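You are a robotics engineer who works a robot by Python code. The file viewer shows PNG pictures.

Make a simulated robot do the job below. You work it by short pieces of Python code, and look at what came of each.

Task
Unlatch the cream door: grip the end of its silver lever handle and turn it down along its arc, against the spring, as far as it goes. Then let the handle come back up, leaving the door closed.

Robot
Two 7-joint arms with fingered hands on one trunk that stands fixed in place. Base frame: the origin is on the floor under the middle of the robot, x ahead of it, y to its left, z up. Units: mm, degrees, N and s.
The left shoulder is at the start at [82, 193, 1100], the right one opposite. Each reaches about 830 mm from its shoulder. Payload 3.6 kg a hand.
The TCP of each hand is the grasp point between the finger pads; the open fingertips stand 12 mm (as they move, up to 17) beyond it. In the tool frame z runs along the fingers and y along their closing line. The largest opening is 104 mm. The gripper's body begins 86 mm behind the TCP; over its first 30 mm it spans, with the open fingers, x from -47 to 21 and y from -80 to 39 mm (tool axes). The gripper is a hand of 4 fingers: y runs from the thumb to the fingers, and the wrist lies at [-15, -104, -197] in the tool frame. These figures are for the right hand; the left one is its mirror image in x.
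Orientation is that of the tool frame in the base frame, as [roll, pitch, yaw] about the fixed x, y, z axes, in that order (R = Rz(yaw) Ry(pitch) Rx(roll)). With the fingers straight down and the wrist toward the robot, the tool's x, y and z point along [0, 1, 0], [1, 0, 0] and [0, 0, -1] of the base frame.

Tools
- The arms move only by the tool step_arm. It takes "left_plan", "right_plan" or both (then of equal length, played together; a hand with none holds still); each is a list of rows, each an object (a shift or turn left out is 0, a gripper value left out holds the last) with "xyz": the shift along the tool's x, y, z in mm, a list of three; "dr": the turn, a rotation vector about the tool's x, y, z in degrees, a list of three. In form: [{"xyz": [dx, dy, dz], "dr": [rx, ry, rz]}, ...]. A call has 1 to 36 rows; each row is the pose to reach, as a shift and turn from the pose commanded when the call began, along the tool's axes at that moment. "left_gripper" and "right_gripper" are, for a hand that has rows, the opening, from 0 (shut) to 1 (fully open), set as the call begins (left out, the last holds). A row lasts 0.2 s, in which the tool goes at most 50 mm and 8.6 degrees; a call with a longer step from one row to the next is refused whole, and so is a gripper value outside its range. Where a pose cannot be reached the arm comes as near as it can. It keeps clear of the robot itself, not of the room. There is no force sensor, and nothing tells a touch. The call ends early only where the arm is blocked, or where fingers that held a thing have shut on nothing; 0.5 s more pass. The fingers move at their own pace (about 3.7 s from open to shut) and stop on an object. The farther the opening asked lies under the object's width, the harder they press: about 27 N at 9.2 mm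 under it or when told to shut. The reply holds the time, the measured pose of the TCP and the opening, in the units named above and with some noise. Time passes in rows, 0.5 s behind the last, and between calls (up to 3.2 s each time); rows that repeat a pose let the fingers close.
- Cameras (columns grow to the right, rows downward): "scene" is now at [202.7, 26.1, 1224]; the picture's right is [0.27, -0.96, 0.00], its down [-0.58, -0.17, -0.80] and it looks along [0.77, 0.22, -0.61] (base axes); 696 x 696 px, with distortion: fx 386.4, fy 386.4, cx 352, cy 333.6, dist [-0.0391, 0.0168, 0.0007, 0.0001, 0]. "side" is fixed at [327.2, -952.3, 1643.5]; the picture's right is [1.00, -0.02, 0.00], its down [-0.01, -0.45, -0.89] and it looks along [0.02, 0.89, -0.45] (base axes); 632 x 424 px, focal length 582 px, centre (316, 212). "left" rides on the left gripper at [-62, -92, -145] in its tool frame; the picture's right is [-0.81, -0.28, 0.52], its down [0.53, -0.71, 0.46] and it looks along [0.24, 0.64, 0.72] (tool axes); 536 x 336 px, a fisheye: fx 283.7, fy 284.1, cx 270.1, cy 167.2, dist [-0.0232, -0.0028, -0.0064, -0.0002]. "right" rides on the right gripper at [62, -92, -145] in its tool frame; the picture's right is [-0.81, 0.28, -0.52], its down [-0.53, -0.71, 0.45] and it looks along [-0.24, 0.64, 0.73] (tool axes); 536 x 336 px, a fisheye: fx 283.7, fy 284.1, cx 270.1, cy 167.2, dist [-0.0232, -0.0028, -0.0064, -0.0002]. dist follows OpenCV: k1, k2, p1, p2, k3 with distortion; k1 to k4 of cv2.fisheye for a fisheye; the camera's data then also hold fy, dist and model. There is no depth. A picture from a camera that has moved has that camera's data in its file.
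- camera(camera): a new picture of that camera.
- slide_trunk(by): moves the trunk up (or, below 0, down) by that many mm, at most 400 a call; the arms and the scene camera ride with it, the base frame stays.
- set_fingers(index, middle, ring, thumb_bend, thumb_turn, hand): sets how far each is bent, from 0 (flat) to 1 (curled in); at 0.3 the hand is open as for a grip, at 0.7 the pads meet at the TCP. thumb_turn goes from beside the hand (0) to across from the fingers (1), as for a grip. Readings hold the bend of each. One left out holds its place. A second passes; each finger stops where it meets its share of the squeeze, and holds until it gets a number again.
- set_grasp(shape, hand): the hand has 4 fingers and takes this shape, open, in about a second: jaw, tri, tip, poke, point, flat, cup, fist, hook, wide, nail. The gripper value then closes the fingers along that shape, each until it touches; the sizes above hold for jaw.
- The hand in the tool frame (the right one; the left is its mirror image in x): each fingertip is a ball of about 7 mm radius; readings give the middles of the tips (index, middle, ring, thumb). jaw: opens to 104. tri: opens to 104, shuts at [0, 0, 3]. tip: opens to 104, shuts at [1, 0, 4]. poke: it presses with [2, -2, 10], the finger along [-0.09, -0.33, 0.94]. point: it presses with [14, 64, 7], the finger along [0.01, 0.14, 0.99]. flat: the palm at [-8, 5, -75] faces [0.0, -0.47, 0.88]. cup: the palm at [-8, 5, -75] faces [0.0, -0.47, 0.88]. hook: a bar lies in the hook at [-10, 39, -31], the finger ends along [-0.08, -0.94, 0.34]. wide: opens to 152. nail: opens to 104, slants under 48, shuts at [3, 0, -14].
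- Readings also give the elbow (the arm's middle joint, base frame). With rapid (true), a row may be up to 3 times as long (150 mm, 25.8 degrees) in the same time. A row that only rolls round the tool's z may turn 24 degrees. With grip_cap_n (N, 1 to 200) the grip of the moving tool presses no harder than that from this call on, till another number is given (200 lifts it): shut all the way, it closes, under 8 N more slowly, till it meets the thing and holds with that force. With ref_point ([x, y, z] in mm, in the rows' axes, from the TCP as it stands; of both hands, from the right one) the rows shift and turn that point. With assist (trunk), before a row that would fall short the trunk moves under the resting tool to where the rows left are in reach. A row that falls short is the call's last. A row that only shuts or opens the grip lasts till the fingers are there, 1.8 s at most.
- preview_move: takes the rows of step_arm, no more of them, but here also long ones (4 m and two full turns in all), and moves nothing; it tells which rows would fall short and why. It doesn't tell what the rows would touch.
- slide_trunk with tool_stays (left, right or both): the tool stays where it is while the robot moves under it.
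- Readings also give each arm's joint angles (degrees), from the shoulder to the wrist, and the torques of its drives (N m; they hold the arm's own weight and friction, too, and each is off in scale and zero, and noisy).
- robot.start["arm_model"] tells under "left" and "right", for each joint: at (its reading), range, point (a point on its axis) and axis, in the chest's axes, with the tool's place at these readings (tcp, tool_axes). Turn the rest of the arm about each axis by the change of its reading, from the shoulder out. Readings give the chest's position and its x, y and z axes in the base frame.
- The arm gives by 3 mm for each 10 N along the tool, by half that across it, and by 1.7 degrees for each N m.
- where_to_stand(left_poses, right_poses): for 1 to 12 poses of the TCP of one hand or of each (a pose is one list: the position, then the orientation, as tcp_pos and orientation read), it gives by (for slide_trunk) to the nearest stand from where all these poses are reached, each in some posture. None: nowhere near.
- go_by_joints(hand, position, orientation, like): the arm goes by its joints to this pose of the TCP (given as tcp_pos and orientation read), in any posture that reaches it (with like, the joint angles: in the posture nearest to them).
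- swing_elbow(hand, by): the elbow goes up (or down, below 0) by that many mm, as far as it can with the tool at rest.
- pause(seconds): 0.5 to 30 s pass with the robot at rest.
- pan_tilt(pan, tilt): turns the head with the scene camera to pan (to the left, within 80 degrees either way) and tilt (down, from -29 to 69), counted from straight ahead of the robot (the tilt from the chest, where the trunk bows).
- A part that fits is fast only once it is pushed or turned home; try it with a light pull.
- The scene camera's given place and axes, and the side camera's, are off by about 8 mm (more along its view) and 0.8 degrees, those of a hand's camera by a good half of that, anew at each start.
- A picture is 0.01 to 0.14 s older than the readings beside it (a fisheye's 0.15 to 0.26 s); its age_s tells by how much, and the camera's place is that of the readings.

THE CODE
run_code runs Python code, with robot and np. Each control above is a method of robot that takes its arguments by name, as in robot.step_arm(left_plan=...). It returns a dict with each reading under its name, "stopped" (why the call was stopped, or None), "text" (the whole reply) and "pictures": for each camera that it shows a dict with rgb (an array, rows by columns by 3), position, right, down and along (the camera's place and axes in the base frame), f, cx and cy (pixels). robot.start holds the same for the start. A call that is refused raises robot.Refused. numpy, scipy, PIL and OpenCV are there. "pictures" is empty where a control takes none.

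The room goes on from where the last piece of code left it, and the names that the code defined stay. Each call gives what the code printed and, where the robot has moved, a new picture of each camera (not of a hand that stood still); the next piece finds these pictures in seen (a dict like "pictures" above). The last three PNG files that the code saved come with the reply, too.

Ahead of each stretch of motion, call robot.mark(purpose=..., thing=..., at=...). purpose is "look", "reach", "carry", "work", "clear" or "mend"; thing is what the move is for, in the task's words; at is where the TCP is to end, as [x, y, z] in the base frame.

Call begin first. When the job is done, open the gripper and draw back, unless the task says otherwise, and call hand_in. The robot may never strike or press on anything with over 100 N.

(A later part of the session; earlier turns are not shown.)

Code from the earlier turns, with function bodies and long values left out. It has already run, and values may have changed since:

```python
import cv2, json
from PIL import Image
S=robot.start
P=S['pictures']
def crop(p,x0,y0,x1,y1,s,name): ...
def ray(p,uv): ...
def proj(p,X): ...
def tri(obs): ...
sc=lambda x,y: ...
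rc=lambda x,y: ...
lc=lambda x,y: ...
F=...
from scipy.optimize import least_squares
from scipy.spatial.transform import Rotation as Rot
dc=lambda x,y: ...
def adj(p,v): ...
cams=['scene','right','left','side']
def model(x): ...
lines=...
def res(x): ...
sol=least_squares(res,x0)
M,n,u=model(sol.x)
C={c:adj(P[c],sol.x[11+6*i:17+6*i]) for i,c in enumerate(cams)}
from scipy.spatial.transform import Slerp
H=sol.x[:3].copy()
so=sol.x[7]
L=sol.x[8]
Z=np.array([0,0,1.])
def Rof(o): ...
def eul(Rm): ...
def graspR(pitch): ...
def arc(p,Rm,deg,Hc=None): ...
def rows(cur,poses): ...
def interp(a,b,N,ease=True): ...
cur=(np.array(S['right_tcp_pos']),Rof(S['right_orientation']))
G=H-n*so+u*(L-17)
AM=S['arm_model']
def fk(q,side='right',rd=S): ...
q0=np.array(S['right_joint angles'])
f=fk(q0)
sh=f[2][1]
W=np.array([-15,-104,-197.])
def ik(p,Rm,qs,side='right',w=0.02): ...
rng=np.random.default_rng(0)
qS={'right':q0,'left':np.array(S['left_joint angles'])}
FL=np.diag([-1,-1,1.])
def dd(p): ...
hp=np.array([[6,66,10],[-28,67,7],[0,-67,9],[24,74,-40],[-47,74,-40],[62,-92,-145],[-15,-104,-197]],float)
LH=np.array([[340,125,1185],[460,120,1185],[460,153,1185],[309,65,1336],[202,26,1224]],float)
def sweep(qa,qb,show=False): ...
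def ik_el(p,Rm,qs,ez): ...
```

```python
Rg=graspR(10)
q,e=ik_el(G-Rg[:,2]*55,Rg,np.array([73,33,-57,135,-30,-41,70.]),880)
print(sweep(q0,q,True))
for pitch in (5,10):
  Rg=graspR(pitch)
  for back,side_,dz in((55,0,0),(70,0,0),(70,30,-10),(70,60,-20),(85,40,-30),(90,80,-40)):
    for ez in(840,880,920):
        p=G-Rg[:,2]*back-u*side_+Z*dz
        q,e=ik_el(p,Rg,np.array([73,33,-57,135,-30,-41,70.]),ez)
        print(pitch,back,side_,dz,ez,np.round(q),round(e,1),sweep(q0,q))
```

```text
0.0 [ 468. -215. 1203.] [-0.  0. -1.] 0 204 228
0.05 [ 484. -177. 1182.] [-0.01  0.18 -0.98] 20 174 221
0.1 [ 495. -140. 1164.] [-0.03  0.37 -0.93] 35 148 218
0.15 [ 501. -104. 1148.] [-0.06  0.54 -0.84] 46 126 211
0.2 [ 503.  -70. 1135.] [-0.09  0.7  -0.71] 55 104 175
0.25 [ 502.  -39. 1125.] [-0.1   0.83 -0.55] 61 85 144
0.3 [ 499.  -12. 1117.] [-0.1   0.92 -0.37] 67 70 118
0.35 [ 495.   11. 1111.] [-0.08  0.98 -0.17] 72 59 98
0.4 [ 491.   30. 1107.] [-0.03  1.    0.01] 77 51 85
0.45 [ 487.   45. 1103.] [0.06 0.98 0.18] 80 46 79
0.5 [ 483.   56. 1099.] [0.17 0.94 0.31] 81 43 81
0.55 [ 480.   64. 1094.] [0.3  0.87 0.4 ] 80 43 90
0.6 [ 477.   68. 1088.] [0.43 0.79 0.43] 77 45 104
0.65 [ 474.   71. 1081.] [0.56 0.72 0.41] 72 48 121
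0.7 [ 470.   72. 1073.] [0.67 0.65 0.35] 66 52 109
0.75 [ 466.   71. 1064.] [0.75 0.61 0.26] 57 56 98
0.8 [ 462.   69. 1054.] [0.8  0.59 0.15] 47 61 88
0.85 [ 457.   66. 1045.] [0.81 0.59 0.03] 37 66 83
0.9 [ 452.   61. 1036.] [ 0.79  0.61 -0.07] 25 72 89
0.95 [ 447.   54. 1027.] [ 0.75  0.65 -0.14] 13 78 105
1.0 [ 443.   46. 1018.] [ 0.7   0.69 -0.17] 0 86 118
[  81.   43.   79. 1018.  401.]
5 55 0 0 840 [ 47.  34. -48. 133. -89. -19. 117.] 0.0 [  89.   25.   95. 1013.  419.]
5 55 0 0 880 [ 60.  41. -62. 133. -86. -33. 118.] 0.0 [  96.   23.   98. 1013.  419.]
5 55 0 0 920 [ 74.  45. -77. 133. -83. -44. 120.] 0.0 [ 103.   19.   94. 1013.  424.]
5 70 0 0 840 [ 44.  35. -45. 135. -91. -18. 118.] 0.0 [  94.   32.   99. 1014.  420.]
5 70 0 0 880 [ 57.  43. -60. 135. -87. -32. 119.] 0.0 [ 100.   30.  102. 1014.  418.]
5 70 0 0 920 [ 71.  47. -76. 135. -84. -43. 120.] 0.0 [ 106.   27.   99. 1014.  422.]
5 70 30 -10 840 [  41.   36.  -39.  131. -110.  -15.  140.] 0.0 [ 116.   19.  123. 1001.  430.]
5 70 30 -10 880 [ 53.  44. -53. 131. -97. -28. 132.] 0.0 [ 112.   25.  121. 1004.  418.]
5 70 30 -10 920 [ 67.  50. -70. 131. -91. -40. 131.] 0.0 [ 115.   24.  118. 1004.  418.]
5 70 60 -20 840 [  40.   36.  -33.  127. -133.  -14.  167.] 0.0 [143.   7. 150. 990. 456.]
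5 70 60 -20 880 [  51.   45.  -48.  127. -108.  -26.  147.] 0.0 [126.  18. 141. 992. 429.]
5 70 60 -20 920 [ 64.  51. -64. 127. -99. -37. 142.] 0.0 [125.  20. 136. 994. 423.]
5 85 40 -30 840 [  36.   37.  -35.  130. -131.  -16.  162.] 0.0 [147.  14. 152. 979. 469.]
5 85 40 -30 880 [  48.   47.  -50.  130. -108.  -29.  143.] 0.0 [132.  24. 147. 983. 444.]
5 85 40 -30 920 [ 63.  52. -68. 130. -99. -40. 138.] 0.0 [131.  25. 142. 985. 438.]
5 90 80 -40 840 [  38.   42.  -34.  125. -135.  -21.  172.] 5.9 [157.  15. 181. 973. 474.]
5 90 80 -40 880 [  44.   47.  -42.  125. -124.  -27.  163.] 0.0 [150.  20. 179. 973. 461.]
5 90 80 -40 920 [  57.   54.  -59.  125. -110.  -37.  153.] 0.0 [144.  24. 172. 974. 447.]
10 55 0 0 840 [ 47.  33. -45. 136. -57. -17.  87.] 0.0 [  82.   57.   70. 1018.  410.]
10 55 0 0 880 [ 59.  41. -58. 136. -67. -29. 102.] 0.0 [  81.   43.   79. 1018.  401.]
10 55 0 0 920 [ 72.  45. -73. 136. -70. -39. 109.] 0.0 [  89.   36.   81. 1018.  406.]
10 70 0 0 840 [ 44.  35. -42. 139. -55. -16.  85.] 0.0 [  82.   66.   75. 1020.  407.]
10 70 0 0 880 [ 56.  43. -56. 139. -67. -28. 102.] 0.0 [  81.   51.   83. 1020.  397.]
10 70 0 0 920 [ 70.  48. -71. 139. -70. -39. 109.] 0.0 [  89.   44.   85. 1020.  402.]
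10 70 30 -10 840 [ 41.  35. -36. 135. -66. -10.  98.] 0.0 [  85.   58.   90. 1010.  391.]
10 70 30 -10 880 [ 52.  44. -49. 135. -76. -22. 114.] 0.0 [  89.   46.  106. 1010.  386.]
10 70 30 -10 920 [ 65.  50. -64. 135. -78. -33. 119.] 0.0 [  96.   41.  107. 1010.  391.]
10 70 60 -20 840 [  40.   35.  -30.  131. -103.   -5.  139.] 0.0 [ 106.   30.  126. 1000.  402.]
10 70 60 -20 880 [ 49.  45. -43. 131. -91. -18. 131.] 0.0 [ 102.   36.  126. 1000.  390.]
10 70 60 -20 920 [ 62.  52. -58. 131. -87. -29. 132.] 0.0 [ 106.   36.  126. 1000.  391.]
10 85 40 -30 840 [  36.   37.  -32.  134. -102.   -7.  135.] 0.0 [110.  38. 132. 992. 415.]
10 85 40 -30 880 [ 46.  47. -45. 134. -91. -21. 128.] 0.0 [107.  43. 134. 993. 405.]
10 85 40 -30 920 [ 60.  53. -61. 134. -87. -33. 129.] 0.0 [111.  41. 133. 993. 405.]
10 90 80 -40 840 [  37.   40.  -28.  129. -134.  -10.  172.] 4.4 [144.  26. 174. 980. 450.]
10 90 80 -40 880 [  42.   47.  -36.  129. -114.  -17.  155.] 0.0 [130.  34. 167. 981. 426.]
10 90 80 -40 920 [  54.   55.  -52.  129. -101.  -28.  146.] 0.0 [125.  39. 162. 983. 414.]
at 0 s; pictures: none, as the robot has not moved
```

```python
def cloud():
    c=[]
    for x in(24,-11,-47):
        for z in(11,-20,-50):c.append([x,74,z])
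        for t in np.linspace(0,1,5):c.append(np.array([x,74,-50])*(1-t)+np.array([x,-70,-225])*t);c.append(np.array([x,-70,-86])*(1-t)+np.array([x,-140,-170])*t)
    for z in(11,-20,-50,-80):c+= [[12,-68,z],[-12,-68,z]]
    for d in np.r_[np.eye(3),-np.eye(3)]:c.append(np.array([62,-92,-145])+28*d)
    return np.array(c,float)
CL=cloud();LC=np.array(S['left_tcp_pos'])+(CL*[-1,1,1])@Rof(S['left_orientation']).T
LV=np.array([H-n*so+u*s for s in np.linspace(0,L,25)])
def sweep2(qa,qb):
    o=[]
    for t in np.linspace(0,1,41):
        a=fk(qa+(qb-qa)*t);pts=a[0]+CL@a[1].T
        o.append([((H-pts)@n).min(),np.linalg.norm(pts[:,None]-LV[None],axis=2).min()-8,np.linalg.norm(pts[:,None]-LC[None],axis=2).min()])
    return np.round(np.min(o,axis=0))
for pitch in(10,12,14):
  Rg=graspR(pitch)
  for back,side_,dz in((70,0,0),(80,15,-8),(85,25,-10)):
    for ez in(870,900):
        p=G-Rg[:,2]*back-u*side_+Z*dz
        q,e=ik_el(p,Rg,np.array([73,33,-57,135,-30,-41,70.]),ez)
        print(pitch,back,side_,dz,ez,np.round(q),round(e,1),sweep2(q0,q))
```

```text
10 70 0 0 870 [ 53.  41. -52. 139. -66. -25.  99.] 0.0 [40.  5. 61.]
10 70 0 0 900 [ 63.  46. -63. 139. -69. -33. 106.] 0.0 [35.  2. 62.]
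10 80 15 -8 870 [ 48.  43. -47. 139. -72. -21. 106.] 0.0 [42. -2. 73.]
10 80 15 -8 900 [ 58.  48. -58. 139. -75. -30. 112.] 0.0 [38.  0. 77.]
10 85 25 -10 870 [ 46.  44. -43. 138. -75. -19. 111.] 0.0 [44. -6. 80.]
10 85 25 -10 900 [ 55.  49. -54. 138. -77. -28. 116.] 0.0 [41. -4. 81.]
12 70 0 0 870 [ 53.  41. -51. 141. -56. -25.  90.] 0.0 [48. 18. 58.]
12 70 0 0 900 [ 63.  46. -61. 141. -62. -33.  99.] 0.0 [41. 12. 61.]
12 80 15 -8 870 [ 49.  43. -46. 140. -60. -21.  96.] 0.0 [51. 11. 70.]
12 80 15 -8 900 [ 58.  48. -56. 140. -66. -29. 105.] 0.0 [45.  7. 71.]
12 85 25 -10 870 [ 46.  44. -42. 140. -61. -18.  98.] 0.0 [53.  8. 73.]
12 85 25 -10 900 [ 55.  49. -52. 140. -68. -26. 108.] 0.0 [48.  3. 74.]
14 70 0 0 870 [ 54.  41. -50. 142. -45. -26.  81.] 0.0 [55. 33. 55.]
14 70 0 0 900 [ 63.  45. -60. 142. -53. -32.  93.] 0.0 [48. 25. 56.]
14 80 15 -8 870 [ 49.  42. -44. 141. -47. -21.  84.] 0.0 [60. 30. 65.]
14 80 15 -8 900 [ 58.  48. -54. 141. -57. -28.  97.] 0.0 [52. 19. 65.]
14 85 25 -10 870 [ 47.  43. -41. 141. -47. -18.  85.] 0.0 [63. 30. 68.]
14 85 25 -10 900 [ 55.  49. -50. 141. -58. -25. 100.] 0.0 [55. 17. 68.]
at 0 s; pictures: none, as the robot has not moved
```

```python
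out=[]
import itertools
for pitch,yaw,back,side_,dz,ez in itertools.product((15,22),(0,-10),(75,100),(30,70,110),(-20,10),(880,930)):
    Rw=Rot.from_euler('z',yaw,degrees=True).as_matrix()@graspR(pitch)
    p=G-n*back-u*side_+Z*dz
    q,e=ik_el(p,Rw,np.array([60,43,-50,135,-40,-25,80.]),ez)
    if e>1:continue
    c=sweep2(q0,q);s=sweep(q0,q)
    out.append((c.min(),pitch,yaw,back,side_,dz,ez,np.round(q),c,s[0],s[4]+round(np.linalg.norm(p-G))))
out.sort(key=lambda a:-a[0])
for o in out[:50]:print(*o)
```

```text
77.0 15 0 100 110 -20 880 [ 38.  47. -24. 130.  47.   6.  -1.] [124.  77.  80.] 196.0 764.0
72.0 22 0 100 110 10 880 [ 41.  45. -17. 136.  43. -12.  10.] [116.  89.  72.] 212.0 803.0
72.0 22 0 100 110 10 930 [ 49.  57. -29. 136. -25. -10.  83.] [95. 72. 85.] 122.0 513.0
69.0 22 -10 100 110 10 930 [ 52.  57. -37. 141. -32. -28.  84.] [77. 75. 69.] 142.0 549.0
68.0 22 0 100 110 -20 880 [ 38.  47. -20. 133.  44.  -6.   5.] [115.  68.  77.] 204.0 794.0
67.0 22 0 100 70 -20 880 [ 39.  47. -27. 139.  -7. -10.  53.] [100.  68.  67.] 151.0 587.0
66.0 22 0 75 110 10 880 [ 48.  44. -23. 132.  32. -13.  20.] [91. 71. 66.] 207.0 756.0
66.0 22 0 75 110 10 930 [ 57.  54. -37. 132. -27. -12.  84.] [83. 67. 66.] 124.0 512.0
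65.0 22 -10 100 110 -20 880 [ 39.  47. -27. 139. -26. -19.  69.] [79. 65. 76.] 160.0 600.0
64.0 22 0 100 70 10 930 [ 52.  57. -37. 142. -30. -18.  84.] [88. 64. 77.] 114.0 493.0
57.0 22 0 100 70 10 880 [ 42.  46. -24. 142.  11. -16.  39.] [111.  82.  57.] 177.0 656.0
57.0 22 -10 100 110 10 880 [ 42.  46. -24. 141.  -9. -23.  55.] [91. 86. 57.] 183.0 657.0
55.0 22 0 75 70 10 930 [ 61.  54. -45. 138. -30. -21.  85.] [77. 55. 57.] 118.0 490.0
53.0 22 -10 100 70 -20 880 [ 42.  47. -36. 144. -35. -27.  73.] [70. 53. 72.] 146.0 565.0
52.0 15 -10 100 110 10 880 [ 41.  47. -27. 138. -46. -18.  88.] [66. 52. 68.] 134.0 538.0
52.0 22 0 75 30 10 930 [ 66.  52. -55. 143. -33. -30.  84.] [70. 52. 53.] 114.0 487.0
51.0 22 0 100 30 -20 880 [ 41.  47. -36. 144. -27. -18.  68.] [85. 51. 66.] 125.0 534.0
51.0 22 -10 75 110 10 930 [ 61.  54. -45. 138. -32. -30.  84.] [66. 63. 51.] 146.0 551.0
50.0 15 -10 75 110 10 880 [ 48.  45. -34. 135. -46. -20.  87.] [55. 51. 50.] 135.0 535.0
50.0 22 0 75 110 -20 880 [ 45.  45. -27. 130.  21.  -7.  28.] [91. 50. 68.] 189.0 700.0
49.0 22 0 75 70 -20 880 [ 46.  45. -34. 136. -15. -13.  61.] [86. 49. 68.] 146.0 560.0
48.0 22 -10 75 110 -20 880 [ 47.  45. -34. 135. -28. -21.  71.] [67. 48. 57.] 160.0 592.0
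47.0 22 -10 75 70 10 930 [ 66.  52. -55. 143. -35. -39.  83.] [60. 54. 47.] 143.0 535.0
46.0 22 -10 75 70 -20 880 [ 49.  45. -43. 140. -35. -30.  74.] [59. 46. 52.] 149.0 558.0
46.0 22 -10 75 110 10 880 [ 49.  44. -30. 138. -12. -25.  58.] [79. 64. 46.] 183.0 645.0
44.0 15 -10 75 70 10 880 [ 51.  45. -43. 140. -48. -29.  85.] [51. 44. 50.] 126.0 514.0
44.0 22 0 75 30 -20 880 [ 49.  45. -43. 140. -29. -21.  70.] [73. 44. 63.] 126.0 519.0
44.0 22 0 75 70 10 880 [ 49.  44. -30. 138.   4. -17.  45.] [91. 59. 44.] 174.0 626.0
43.0 15 -10 100 70 10 880 [ 43.  47. -37. 143. -49. -26.  85.] [61. 43. 69.] 123.0 521.0
41.0 22 -10 75 30 -20 880 [ 55.  44. -54. 144. -42. -39.  75.] [51. 41. 53.] 140.0 544.0
41.0 22 -10 75 70 10 880 [ 52.  43. -39. 143. -22. -33.  63.] [70. 57. 41.] 168.0 598.0
40.0 15 0 75 70 10 880 [ 48.  45. -34. 135. -45. -12.  90.] [65. 40. 61.] 104.0 477.0
39.0 15 0 75 110 10 880 [ 47.  45. -27. 130. -48.  -4.  97.] [66. 39. 67.] 109.0 494.0
38.0 15 0 100 70 10 880 [ 41.  47. -28. 139. -45.  -9.  91.] [76. 38. 79.] 103.0 485.0
38.0 22 -10 75 110 -20 930 [ 60.  55. -50. 135. -46. -30.  96.] [55. 38. 62.] 131.0 534.0
37.0 15 -10 75 30 10 880 [ 56.  43. -54. 143. -51. -38.  82.] [44. 37. 53.] 119.0 510.0
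36.0 22 -10 100 110 -20 930 [ 51.  58. -42. 139. -48. -27.  97.] [67. 36. 79.] 127.0 533.0
35.0 15 -10 75 110 10 930 [ 61.  54. -50. 135. -58. -31. 106.] [46. 35. 59.] 115.0 502.0
35.0 22 -10 75 70 -20 930 [ 65.  53. -60. 140. -47. -39.  92.] [50. 35. 53.] 131.0 523.0
34.0 15 0 75 30 10 880 [ 51.  45. -44. 140. -46. -20.  87.] [61. 34. 61.] 97.0 470.0
34.0 15 -10 75 70 10 930 [ 66.  52. -60. 140. -56. -40. 100.] [43. 34. 47.] 115.0 493.0
34.0 15 -10 100 110 10 930 [ 52.  57. -43. 138. -61. -29. 108.] [58. 34. 75.] 113.0 504.0
33.0 22 -10 100 70 -20 930 [ 57.  57. -54. 144. -49. -36.  93.] [61. 33. 72.] 126.0 526.0
32.0 15 -10 75 30 10 930 [ 72.  49. -72. 143. -56. -50.  94.] [36. 32. 48.] 116.0 502.0
32.0 15 -10 100 70 10 930 [ 58.  56. -54. 143. -59. -38. 101.] [54. 32. 66.] 112.0 499.0
31.0 15 0 100 30 10 880 [ 43.  47. -37. 144. -47. -17.  87.] [71. 31. 81.] 94.0 485.0
31.0 22 -10 75 30 -20 930 [ 72.  50. -73. 144. -49. -49.  89.] [42. 31. 54.] 133.0 529.0
26.0 22 0 75 30 10 880 [ 52.  44. -39. 143. -13. -25.  57.] [84. 56. 26.] 149.0 565.0
24.0 15 0 100 110 10 880 [ 40.  46. -21. 133. -63.  -1. 112.] [69. 24. 89.] 102.0 491.0
21.0 22 0 100 70 -20 930 [ 51.  58. -42. 139. -52. -18. 103.] [75. 21. 95.] 99.0 486.0
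at 0 s; pictures: none, as the robot has not moved
```

```python
Rw=graspR(22);pw=G-n*100-u*85+Z*10
qw,e=ik_el(pw,Rw,np.array([60,43,-50,135,-40,-25,80.]),930)
print(np.round(qw),e,sweep2(q0,qw))
fl=lambda a:[float(v) for v in a]
robot.mark(purpose='reach',thing='silver lever handle',at=fl(G))
r1=robot.go_by_joints(hand='right',position=fl(pw),orientation=fl(eul(Rw)),like=fl(qw))
print(r1['text']);print(pw,eul(Rw))
cur=(pw,Rw)
```

```text
[ 51.  57. -34. 140. -28. -15.  84.] 4.18553796792539e-05 [91. 67. 80.]
time_s: 5.2
left_tcp_pos: [400.2, 125.4, 1191.0]
left_orientation: [-180.0, 0.0, 90.0]
left_finger_gap: 103.8
left_shape: jaw
left_bend: [0.3, 0.3, 0.3, 0.3, 0.97]
left_fingertips: [[-5.3, 58.3, 3.2], [11.0, 58.3, 4.0], [27.6, 60.2, -0.4], [0.3, -59.4, 2.4]]
left_joint angles: [29.5, 142.4, 48.4, 117.2, 122.4, -69.7, 59.2]
left_joint torques: [5.42, 3.24, 3.39, -5.2, -0.53, 0.38, 0.0]
left_elbow: [115.9, 367.5, 1356.1]
right_tcp_pos: [470.9, -46.9, 1017.7]
right_orientation: [112.1, 0.1, 134.7]
right_finger_gap: 103.9
right_shape: jaw
right_bend: [0.3, 0.3, 0.3, 0.3, 0.97]
right_fingertips: [[6.2, 58.2, 3.5], [-11.1, 59.1, 3.3], [-28.1, 58.4, -0.8], [0.2, -59.2, 2.0]]
right_joint angles: [103.4, 69.3, -94.7, 139.2, -63.5, -36.3, 130.3]
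right_joint torques: [6.92, 2.25, 7.74, 2.19, -0.41, -0.74, -0.05]
right_elbow: [212.6, -473.7, 1051.7]
trunk travel left (down, up): [-332.0, 204.0]
chest position: [65.7, -0.6, 1108.6]
chest axes: [[0.8421, 0.0, -0.5394], [0.0, 1.0, 0.0], [0.5394, 0.0, 0.8421]]
head pan, tilt: [15.9, 37.2]
[ 470.66062379  -46.95138194 1018.03810723] [112.           0.         134.84408081]
at 5 s; pictures: scene, right, side
```

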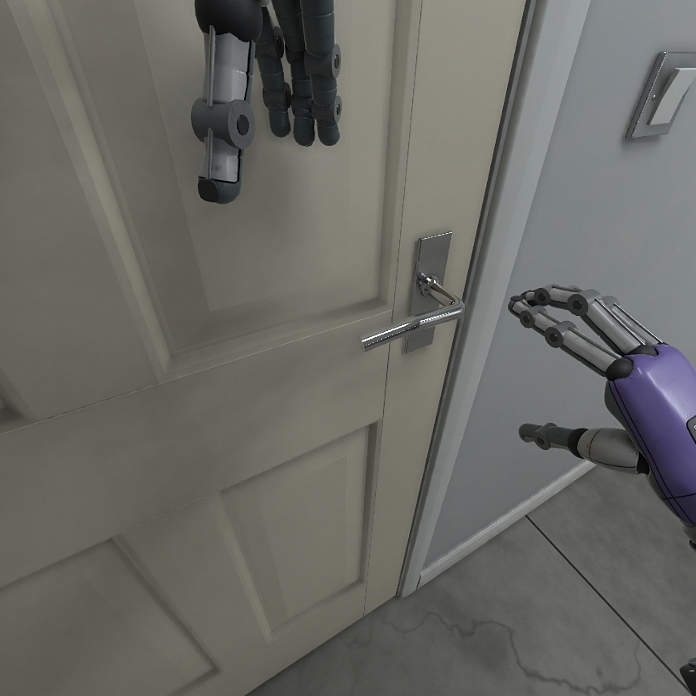

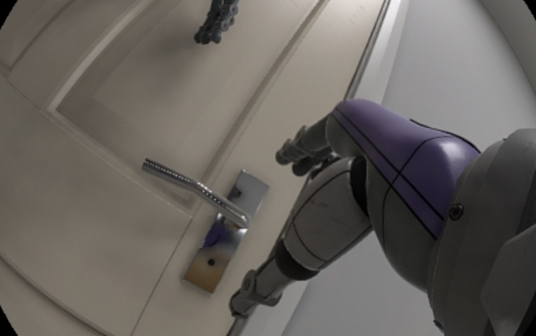

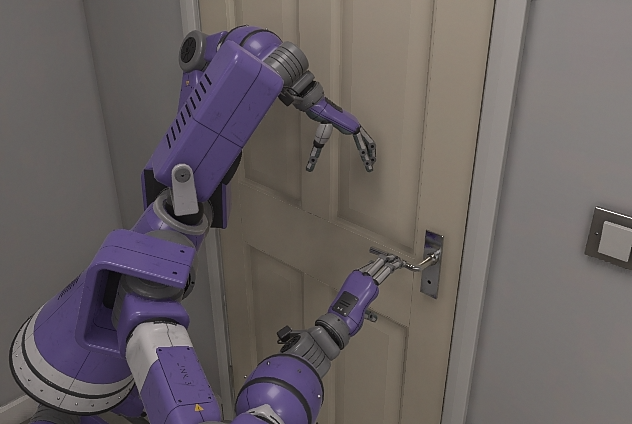

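```python
P1=dict(seen)
crop(P1['right'],130,145,290,305,6,'a.png')
crop(P1['side'],360,220,460,310,9,'b.png')
crop(P1['scene'],495,275,615,455,6,'c.png')
print({k:np.round((proj(P1['right'],v)[0]-[130,145]+.5)*6) for k,v in M.items()})
tips=np.array(r1['right_tcp_pos'])+np.array(r1['right_fingertips'])@Rof(r1['right_orientation']).T
print((proj(C['scene'],tips)-[495,275]+.5)*6)
```

```text
{'TL': array([656., 205.]), 'TR': array([824., 311.]), 'BL': array([286., 878.]), 'BR': array([472., 968.]), 'hub': array([598., 526.]), 'elbow': array([663., 541.]), 'end': array([ 44., 159.])}
[[136.73103157 136.86140323]
 [228.61694806  98.29923328]
 [340.82373417  76.02422687]
 [209.32562602 903.64466022]]
at 5 s; pictures: a.png, b.png, c.png
```

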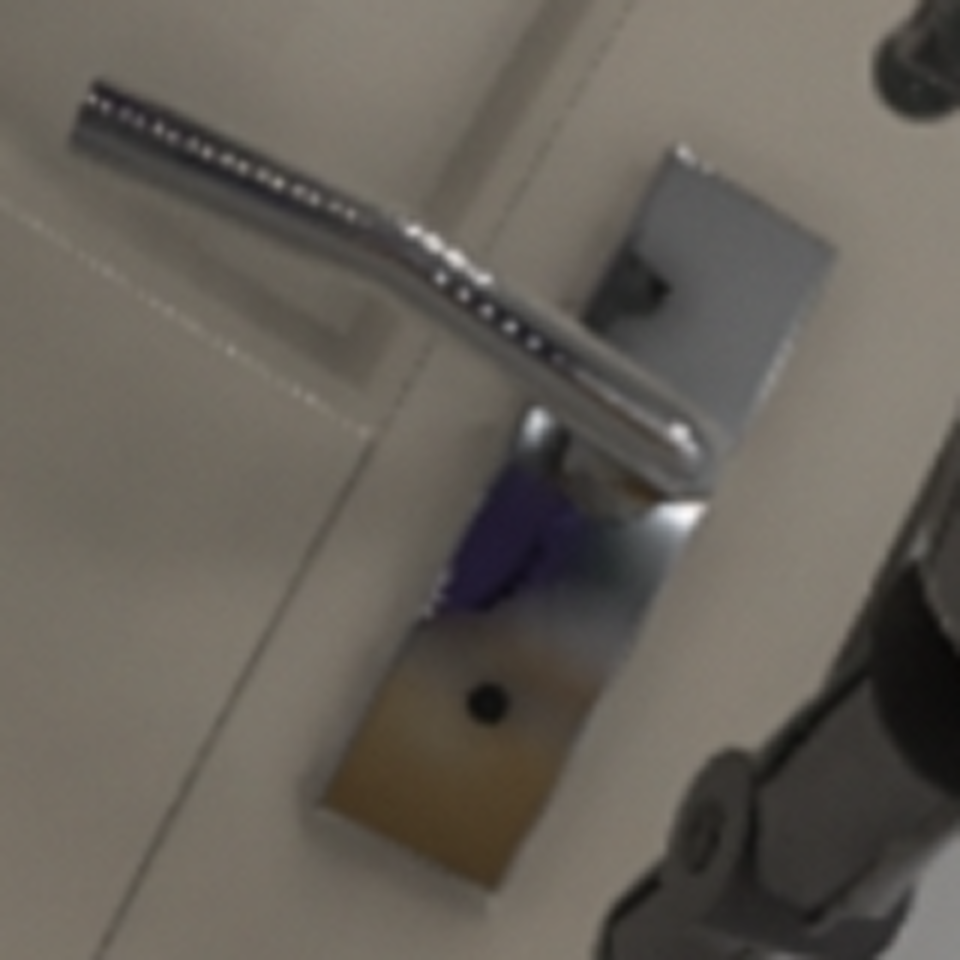

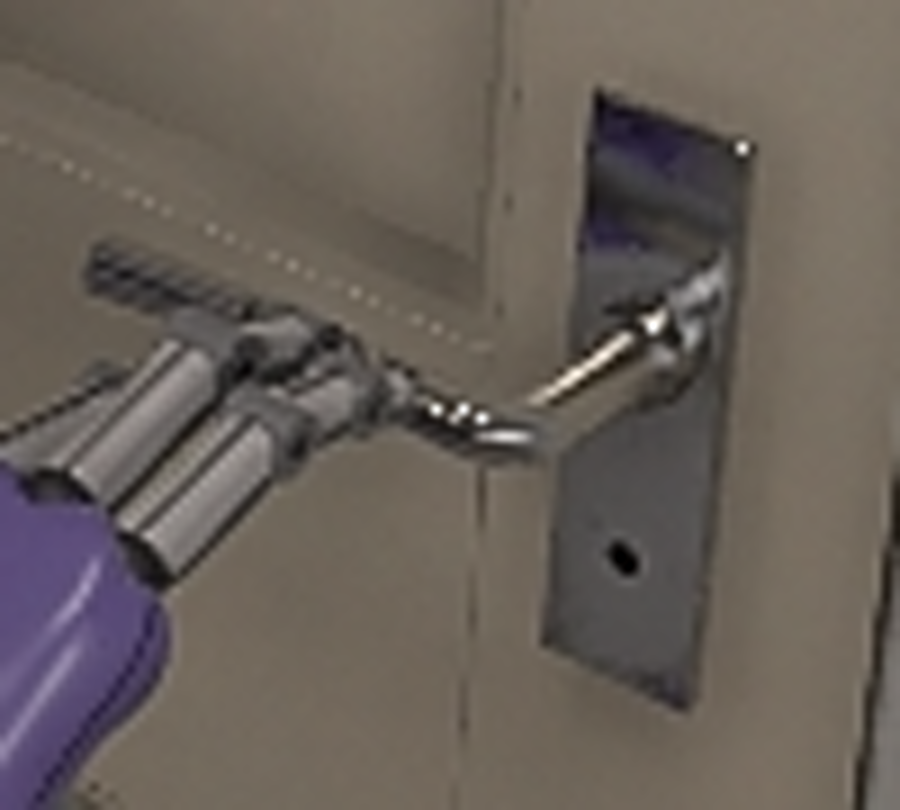

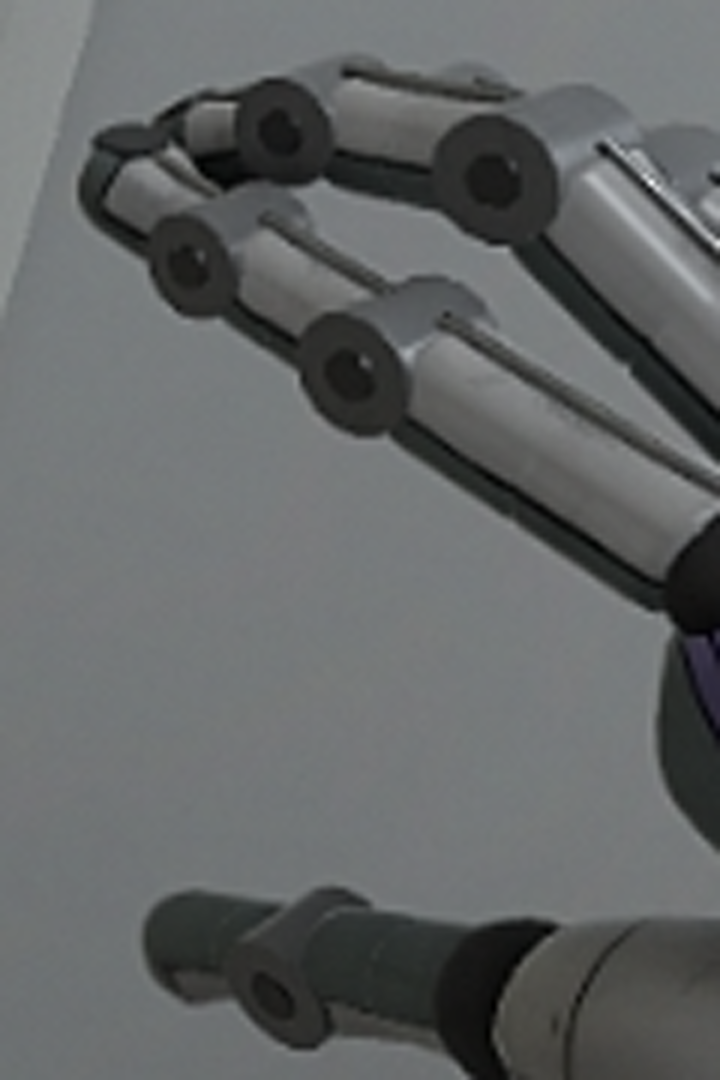

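```python
def tipsof(r,s):return np.array(r[s+'_tcp_pos'])+np.array(r[s+'_fingertips'])@Rof(r[s+'_orientation']).T
def cropm(p,x0,y0,x1,y1,s,name,pts=(),g=1.0):
    im=cv2.resize(p['rgb'][y0:y1,x0:x1],None,fx=s,fy=s,interpolation=cv2.INTER_CUBIC)
    im=(255*(im/255.)**g).astype(np.uint8)
    for q in pts:
        c=((np.array(q)-[x0,y0]+.5)*s-.5);cv2.drawMarker(im,(int(round(c[0])),int(round(c[1]))),(255,0,0),cv2.MARKER_CROSS,10,1)
    Image.fromarray(im).save(name)
TR_=tipsof(r1,'right');TL_=tipsof(r1,'left')
cropm(P1['right'],180,0,340,336,4,'a.png',np.r_[proj(P1['right'],TR_),proj(P1['right'],TL_)],.6)
cropm(P1['scene'],185,90,355,215,6,'b.png',proj(P1['scene'],TL_),.6)
cropm(P['left'],200,130,340,336,5,'c.png',proj(P['left'],TL_),.6)
```

```text
at 5 s; pictures: a.png, b.png, c.png
```

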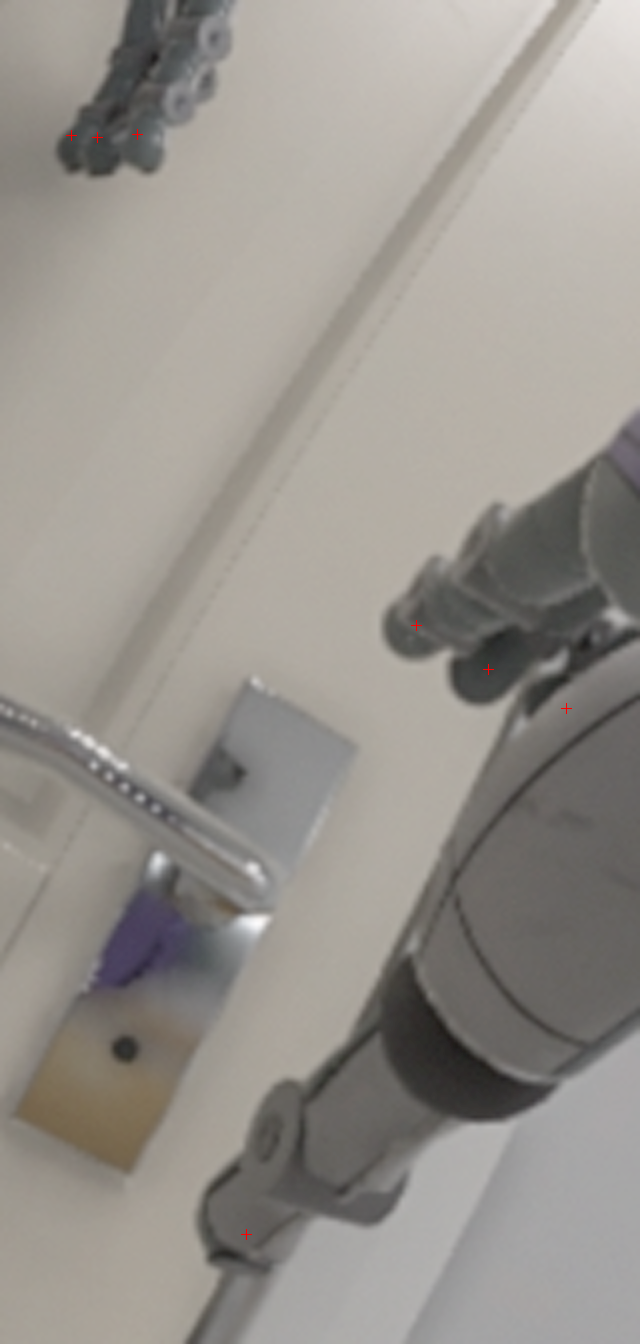

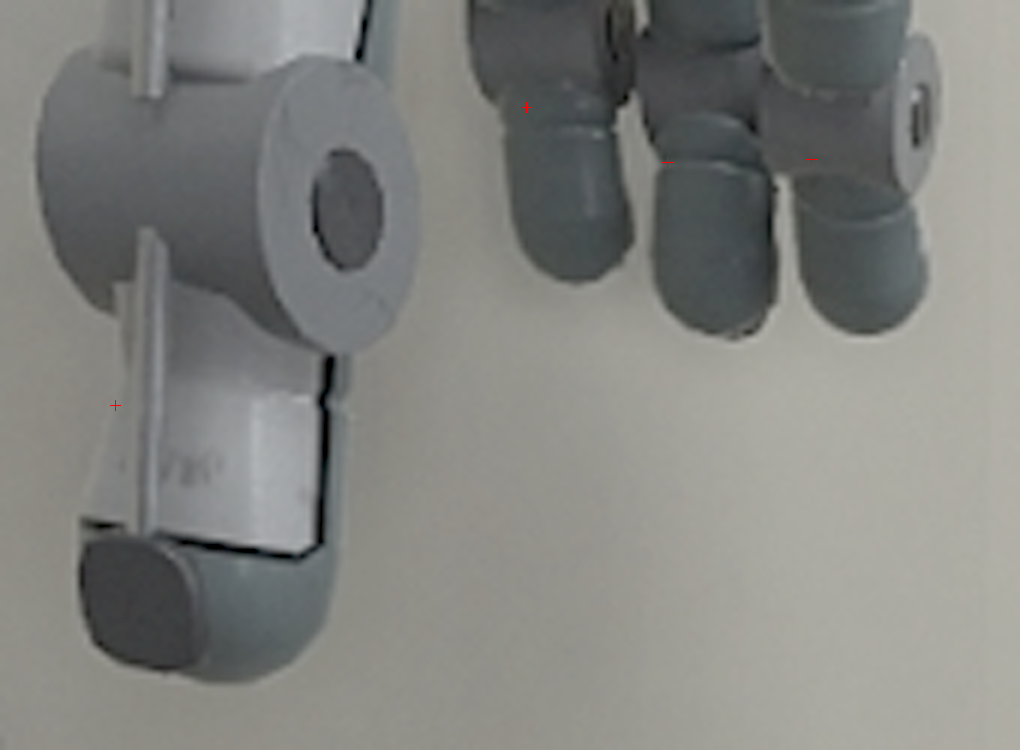

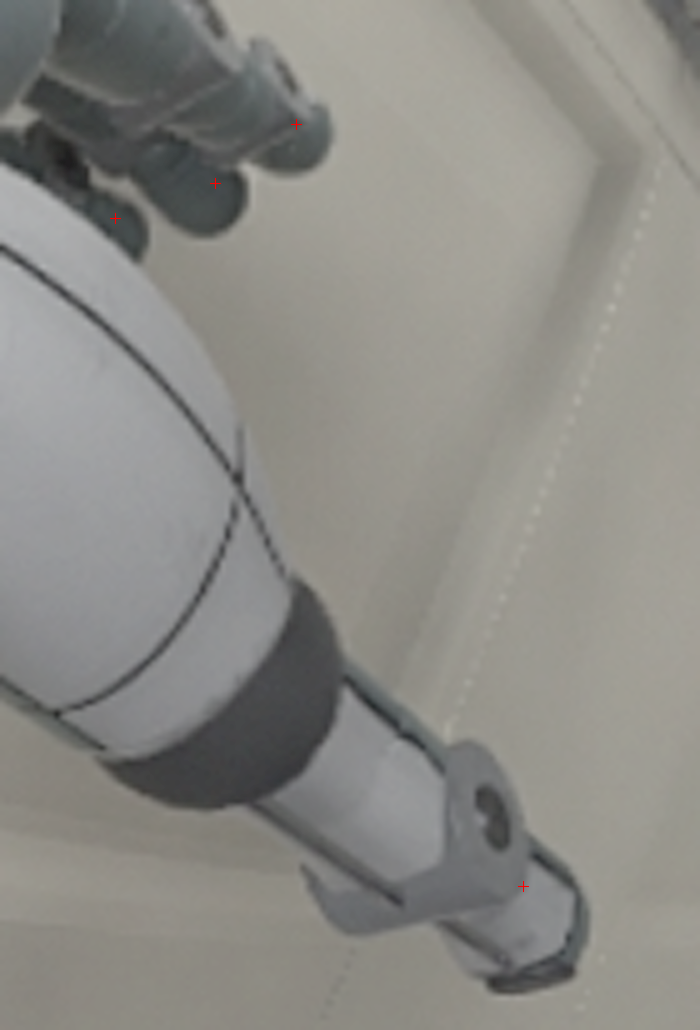

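```python
mk=lambda x0,y0,s:(lambda x,y:(x0+(x+.5)/s-.5,y0+(y+.5)/s-.5))
V={'scene':('scene',P['scene']),'right':('right',P['right']),'left':('left',P['left']),'side':('side',P['side']),'r1':('right',P1['right'])}
def adjc(p,v):
    q=dict(p);B=np.array([p['right'],p['down'],p['along']],float).T
    q['position']=np.array(p['position'])+B@v[:3];B2=B@Rot.from_rotvec(np.radians(v[3:6])).as_matrix()
    q['right'],q['down'],q['along']=B2.T;return q
a1=mk(130,145,6);s1=mk(360,220,9)
for k,uv in dict(TL=(677,146),TR=(835,252),BL=(320,800),BR=(497,893),end=(86,115),elbow=(672,455)).items():F[k]['r1']=a1(*uv)
F['TL']['side']=s1(596,90);F['TR']['side']=s1(748,152);F['BL']['side']=s1(543,643);F['BR']['side']=s1(690,716)
F['key']={'r1':a1(486,704),'side':s1(623,558),'left':lc(400,463)}
F['mid']={'r1':a1(385,245),'scene':sc(455,622),'right':rc(330,660),'left':lc(478,600),'side':dc(335,345)}
ra=mk(180,0,4);sb=mk(185,90,6);lcc=mk(200,130,5);scc=mk(495,275,6)
KN=[('r1',TR_[0],ra(413,629),1),('r1',TR_[1],ra(480,673),1),('r1',TR_[3],ra(243,1218),2),('r1',TL_[0],ra(146,153),1),('r1',TL_[1],ra(101,157),1),('r1',TL_[2],ra(75,153),1.2),
('scene',TL_[0],sb(864,271),1.5),('scene',TL_[1],sb(715,275),1.5),('scene',TL_[2],sb(573,223),1.5),('scene',TL_[3],sb(220,570),4),
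('scene',TR_[0],scc(130,183),2),('scene',TR_[3],scc(192,940),2),
('left',TL_[0],lcc(295,137),1),('left',TL_[1],lcc(208,198),1),('left',TL_[3],lcc(532,920),2.5)]
def model2(x):
    H=x[:3];a=np.radians(x[3]);n=np.array([np.cos(a),np.sin(a),0]);u=np.array([-np.sin(a),np.cos(a),0]);z=Z
    w,ht,hb,so,L,hh,cut,ez,eso,kz,mu,mz,mso=x[4:17]
    return dict(TL=H+u*w+z*ht,TR=H-u*w+z*ht,BL=H+u*w-z*hb,BR=H-u*w-z*hb,hub=H-n*hh,elbow=H-n*(so-cut)+u*cut,end=H-n*eso+u*L+z*ez,key=H-z*kz,mid=H-n*mso+u*mu+z*mz),n,u
def res2(x):
    M,n,u=model2(x);r=[]
    E={c:x[17+6*i:23+6*i] for i,c in enumerate(cams)}
    Cv={k:adjc(p,E[c]) for k,(c,p) in V.items()}
    for k,v in F.items():
        for c,uv in v.items(): r+=list((proj(Cv[c],M[k])[0]-uv)/(0.6 if k in('TL','TR','BL','BR','key','end') else 1.3))
    for c,X,uv,s in KN:r+=list((proj(Cv[c],X)[0]-uv)/s)
    for c in cams:
        s=1 if c in('scene','side') else .55
        r+=list(E[c][:3]/(np.array([6,6,9])*s))+list(E[c][3:]/(.6*s))
    for c,pts in lines:
        d0=ray(Cv[c],pts[0])[1];d1=ray(Cv[c],pts[-1])[1];nn=np.cross(d0,d1);nn/=np.linalg.norm(nn)
        r.append(np.degrees(nn@u)/0.4)
    r.append((x[10]-1.5)/1.5)
    return np.array(r)
x2=np.r_[sol.x[:11],0,54,58,60,3,54,np.zeros(24)]
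def refit():
    global x2,M,n,u,H,E,Cv
    s=least_squares(res2,x2,loss='soft_l1',f_scale=2);x2=s.x
    cov=np.linalg.inv(s.jac.T@s.jac)
    print(np.round(x2[:17],1),'\n',np.round(np.sqrt(np.diag(cov))[:17],1),s.cost);print(np.round(x2[17:].reshape(4,6),2));print(np.round(s.fun,1))
    M,n,u=model2(x2);H=x2[:3].copy();E={c:x2[17+6*i:23+6*i] for i,c in enumerate(cams)};Cv={k:adjc(p,E[c]) for k,(c,p) in V.items()}
    print({k:np.round(v,1) for k,v in M.items()})
np.set_printoptions(suppress=True,linewidth=150)
refit()
```

```text
[ 583.3   49.  1020.7   44.7   19.8   59.3   87.6   51.9  114.8    1.5    2.    -3.2   50.1   54.9   60.6    4.4   55.6] 
 [0.7 0.7 1.  0.3 0.2 0.9 1.  1.6 0.6 1.4 0.8 1.  0.9 1.1 0.9 1.3 1.3] 31.1985555438547
[[-6.66 -7.79 -5.04  0.37  0.65 -0.28]
 [ 1.16 -0.39 -7.81  0.2  -0.17  0.29]
 [ 0.78 -1.92  1.73 -0.01 -0.13  0.22]
 [ 0.51  0.83 12.11 -0.05  0.17  0.31]]
[ 1.4 -0.3 -0.  -0.5  0.8  1.  -0.4  0.9 -0.3  0.2 -1.4 -0.2  0.1  0.5  0.1 -2.2  0.6 -0.2  0.1 -0.  -0.2 -0.1 -0.  -0.5 -0.1  0.2 -1.   0.3  0.7
  0.1 -0.4  0.3 -0.2 -0.1 -0.6 -0.6  0.2 -0.3 -0.2  0.1  1.4 -0.1  0.4  1.1  2.4  0.  -0.  -0.7 -0.1 -0.3 -0.6  0.1 -0.9 -0.2 -2.7  1.1  0.2  0.4
 -0.4 -0.8 -0.3  0.8 -0.2 -0.2  1.2  0.4 -0.3 -0.   0.6  0.3 -1.1  0.   1.3  0.5 -0.4  0.3  0.3 -0.8  0.5  1.2 -0.8 -0.8 -0.3  0.8  0.5  0.4  0.7
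 -0.3 -1.9 -0.5 -0.4 -0.7 -0.2 -0.3 -0.6  0.5  0.   0.   0.4 -0.3 -0.  -0.2 -0.3 -0.   0.6 -0.2 -0.4 -0.2  0.8 -0.4 -0.7 -1.  -1.1 -1.3 -0.6  0.6
  1.1 -0.5  0.4 -0.1 -1.6  0.6 -0.5  0.9  0.2 -0.6  0.4 -0.  -0.4  0.7  0.1  0.1  1.3 -0.1  0.3  0.5 -0.  -0.6  0.4  0.3]
{'TL': array([ 569.4,   63.1, 1080. ]), 'TR': array([ 597.2,   35. , 1080. ]), 'BL': array([569.4,  63.1, 933.1]), 'BR': array([597.2,  35. , 933.1]), 'hub': array([ 582.3,   48. , 1020.7]), 'elbow': array([ 546.4,   15.3, 1020.7]), 'end': array([ 467. ,   95.4, 1017.5]), 'key': array([583.3,  49. , 965.8]), 'mid': array([ 501.2,   53.1, 1025.1])}
at 5 s; pictures: none, as the robot has not moved
```

```python
def grasp(pitch,inset=16):
    d=M['end']-M['mid'];d/=np.linalg.norm(d)
    g=M['end']-d*inset
    x=d-0.5*(d@n)*n;x/=np.linalg.norm(x)
    a=np.radians(pitch);z=n*np.cos(a)-Z*np.sin(a);z-=(z@x)*x;z/=np.linalg.norm(z)
    return g,np.c_[x,np.cross(z,x),z]
def bez(a,c,b,N):
    s=Slerp([0,1],Rot.from_matrix([a[1],b[1]]));o=[]
    for i in range(1,N+1):
        t=i/N;t=t*t*(3-2*t)
        o.append(((1-t)**2*a[0]+2*t*(1-t)*c+t*t*b[0],s(t).as_matrix()))
    return o
for pitch in(4,8,12):
    G,Rg=grasp(pitch);pre=(G-Rg[:,2]*32,Rg)
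    path=bez(cur,G-Rg[:,2]*70-u*10,pre,9)+[(G,Rg)]+[arc(G,Rg,d) for d in range(7,71,7)]
    print(pitch,G,eul(Rg));print(robot.preview_move(right_plan=rows(cur,path))['text'])
    q=np.array(r1['right_joint angles'])
    for i,(p,Rm) in enumerate(path):
        q,e=ik(p,Rm,q)
        if i%3==0:print(np.round(q),round(e,1),round(np.linalg.norm((p+CL@Rm.T)[:,None]-LC[None],axis=2).min()))
```

```text
4 [ 476.93807375   83.07996946 1019.69503824] [ 93.56769215   7.97973653 131.8018668 ]
every row is in reach
right fingertips at the last pose, as now bent (base frame): [[488.0, 82.0, 934.0], [490.0, 80.0, 951.0], [489.0, 75.0, 967.0], [562.0, -6.0, 915.0]]
[103.  68. -95. 140. -63. -38. 129.] 0.0 139
[ 99.  56. -97. 140. -66. -49. 117.] 0.0 107
[ 95.  44. -97. 133. -76. -56. 113.] 0.0 93
[ 95.  37. -96. 124. -77. -56. 116.] 0.0 88
[  99.   40. -102.  118.  -91.  -50.  115.] 0.0 112
[ 105.   42. -108.  113. -105.  -44.  114.] 0.0 144
[ 112.   44. -114.  108. -117.  -39.  113.] 0.0 180
8 [ 476.93807375   83.07996946 1019.69503824] [ 97.54026058   7.97973653 131.8018668 ]
every row is in reach
right fingertips at the last pose, as now bent (base frame): [[491.0, 85.0, 934.0], [494.0, 83.0, 951.0], [492.0, 77.0, 967.0], [559.0, -9.0, 915.0]]
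[104.  68. -95. 140. -62. -38. 128.] 0.0 139
[101.  57. -97. 142. -62. -49. 115.] 0.0 105
[ 97.  45. -97. 136. -68. -55. 109.] 0.0 90
[ 97.  38. -96. 127. -70. -55. 111.] 0.0 87
[ 101.   41. -102.  122.  -83.  -48.  108.] 0.0 112
[ 105.   43. -108.  116.  -96.  -42.  106.] 0.0 144
[ 112.   45. -113.  112. -108.  -36.  104.] 0.0 180
12 [ 476.93807375   83.07996946 1019.69503824] [101.51781706   7.97973653 131.8018668 ]
every row is in reach
right fingertips at the last pose, as now bent (base frame): [[495.0, 87.0, 934.0], [497.0, 85.0, 951.0], [496.0, 80.0, 967.0], [556.0, -11.0, 915.0]]
[104.  68. -95. 140. -62. -37. 128.] 0.0 138
[103.  57. -97. 143. -57. -49. 112.] 0.0 102
[100.  45. -98. 138. -60. -55. 105.] 0.0 87
[100.  38. -97. 130. -62. -55. 107.] 0.0 86
[ 103.   41. -103.  125.  -75.  -48.  101.] 0.0 110
[ 106.   43. -108.  120.  -86.  -41.   97.] 0.0 143
[ 112.   45. -113.  115.  -97.  -35.   93.] 0.0 180
at 5 s; pictures: scene, side
```

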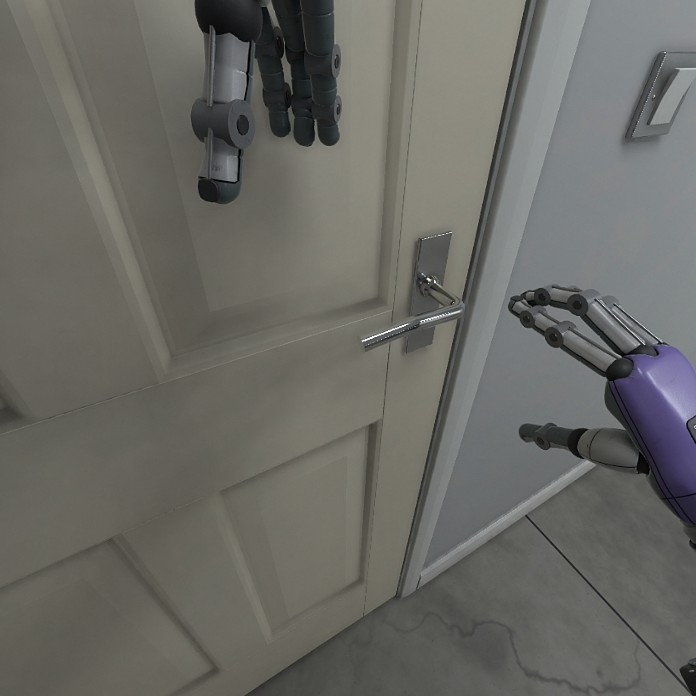

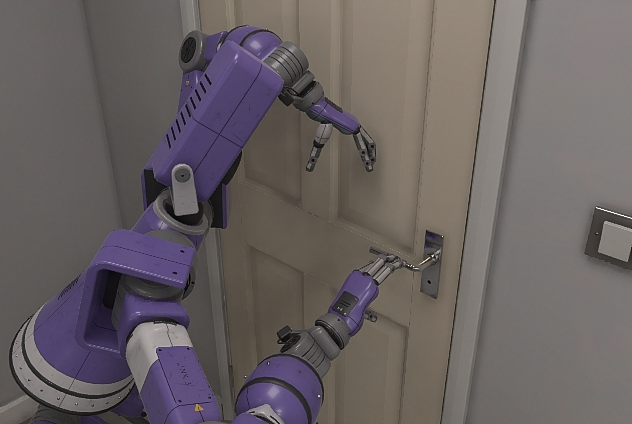

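```python
G,Rg=grasp(6);pre=(G-Rg[:,2]*30,Rg)
path=bez(cur,G-Rg[:,2]*70-u*10,pre,9)
robot.mark(purpose='reach',thing='end of the silver lever handle',at=fl(G))
r2=robot.step_arm(right_plan=rows(cur,path),right_gripper=0.45)
print(r2['text']);cur=pre;print(pre[0],eul(Rg))
```

```text
time_s: 7.4
left_tcp_pos: [400.3, 125.5, 1190.9]
left_orientation: [-180.0, 0.0, 90.0]
left_finger_gap: 103.8
left_shape: jaw
left_bend: [0.3, 0.3, 0.3, 0.3, 0.97]
left_fingertips: [[-5.3, 58.3, 3.2], [11.0, 58.3, 4.0], [27.6, 60.2, -0.4], [0.3, -59.4, 2.4]]
left_joint angles: [29.5, 142.5, 48.4, 117.1, 122.4, -69.7, 59.2]
left_joint torques: [5.32, 2.87, 3.34, -5.23, -0.5, 0.4, 0.02]
left_elbow: [115.8, 363.7, 1358.1]
right_tcp_pos: [454.5, 63.9, 1022.1]
right_orientation: [95.7, 8.0, 131.9]
right_finger_gap: 46.5
right_shape: jaw
right_bend: [0.52, 0.52, 0.52, 0.52, 1.0]
right_fingertips: [[5.6, 29.9, 4.2], [-11.0, 30.1, 4.5], [-26.9, 31.2, 0.3], [-0.2, -31.1, 3.6]]
right_joint angles: [95.1, 42.1, -96.8, 131.3, -75.0, -56.0, 112.2]
right_joint torques: [10.5, 1.88, 7.32, 3.74, -0.66, -0.36, -0.05]
right_elbow: [301.3, -380.9, 982.1]
right joints allow a turn about the tool's z of: [150.0, -120.0]
trunk travel left (down, up): [-332.0, 204.0]
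chest position: [65.8, -0.5, 1108.4]
chest axes: [[0.8419, 0.0, -0.5396], [0.0, 1.0, -0.0001], [0.5396, 0.0, 0.8419]]
head pan, tilt: [15.9, 37.2]
[ 454.41076754   63.47756224 1022.57012187] [ 95.55338434   7.97973653 131.8018668 ]
at 7 s; pictures: scene, right, side
```

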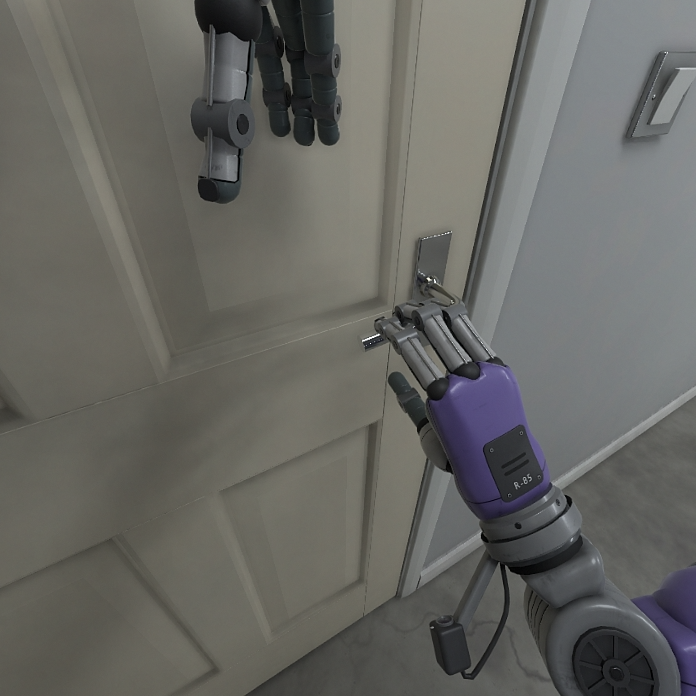

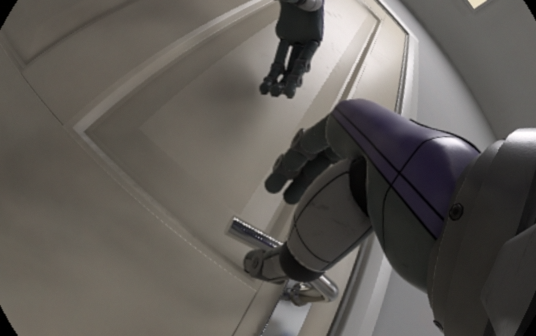

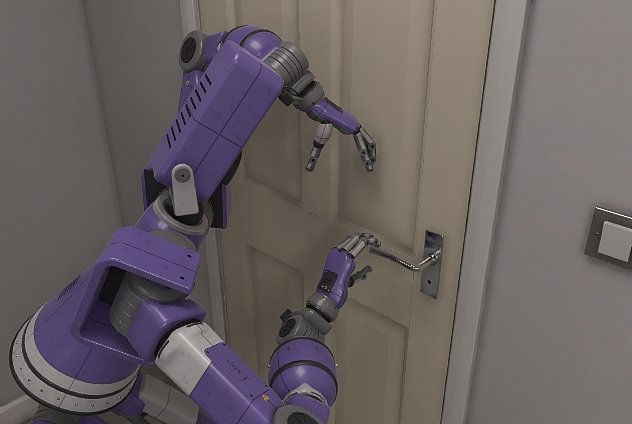

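```python
P2=dict(seen)
def cropm(p,x0,y0,x1,y1,s,name,pts=(),g=1.0):
    im=cv2.resize(p['rgb'][y0:y1,x0:x1],None,fx=s,fy=s,interpolation=cv2.INTER_CUBIC)
    im=(255*(im/255.)**g).astype(np.uint8)
    for q in pts:
        c=((np.array(q)-[x0,y0]+.5)*s-.5);cv2.circle(im,(int(round(c[0])),int(round(c[1]))),3,(255,0,0),-1)
    Image.fromarray(im).save(name)
T2=tipsof(r2,'right')
pts=np.r_[np.array(list(M.values())),T2,TL_]
cr=adjc(P2['right'],E['right']);cs=adjc(P2['scene'],E['scene'])
cropm(cr,215,165,355,325,6,'a.png',proj(cr,pts),.7)
cropm(cs,345,270,475,410,7,'b.png',proj(cs,pts),.7)
cropm(cr,245,60,315,110,10,'c.png',proj(cr,pts),.6)
```

```text
at 7 s; pictures: a.png, b.png, c.png
```

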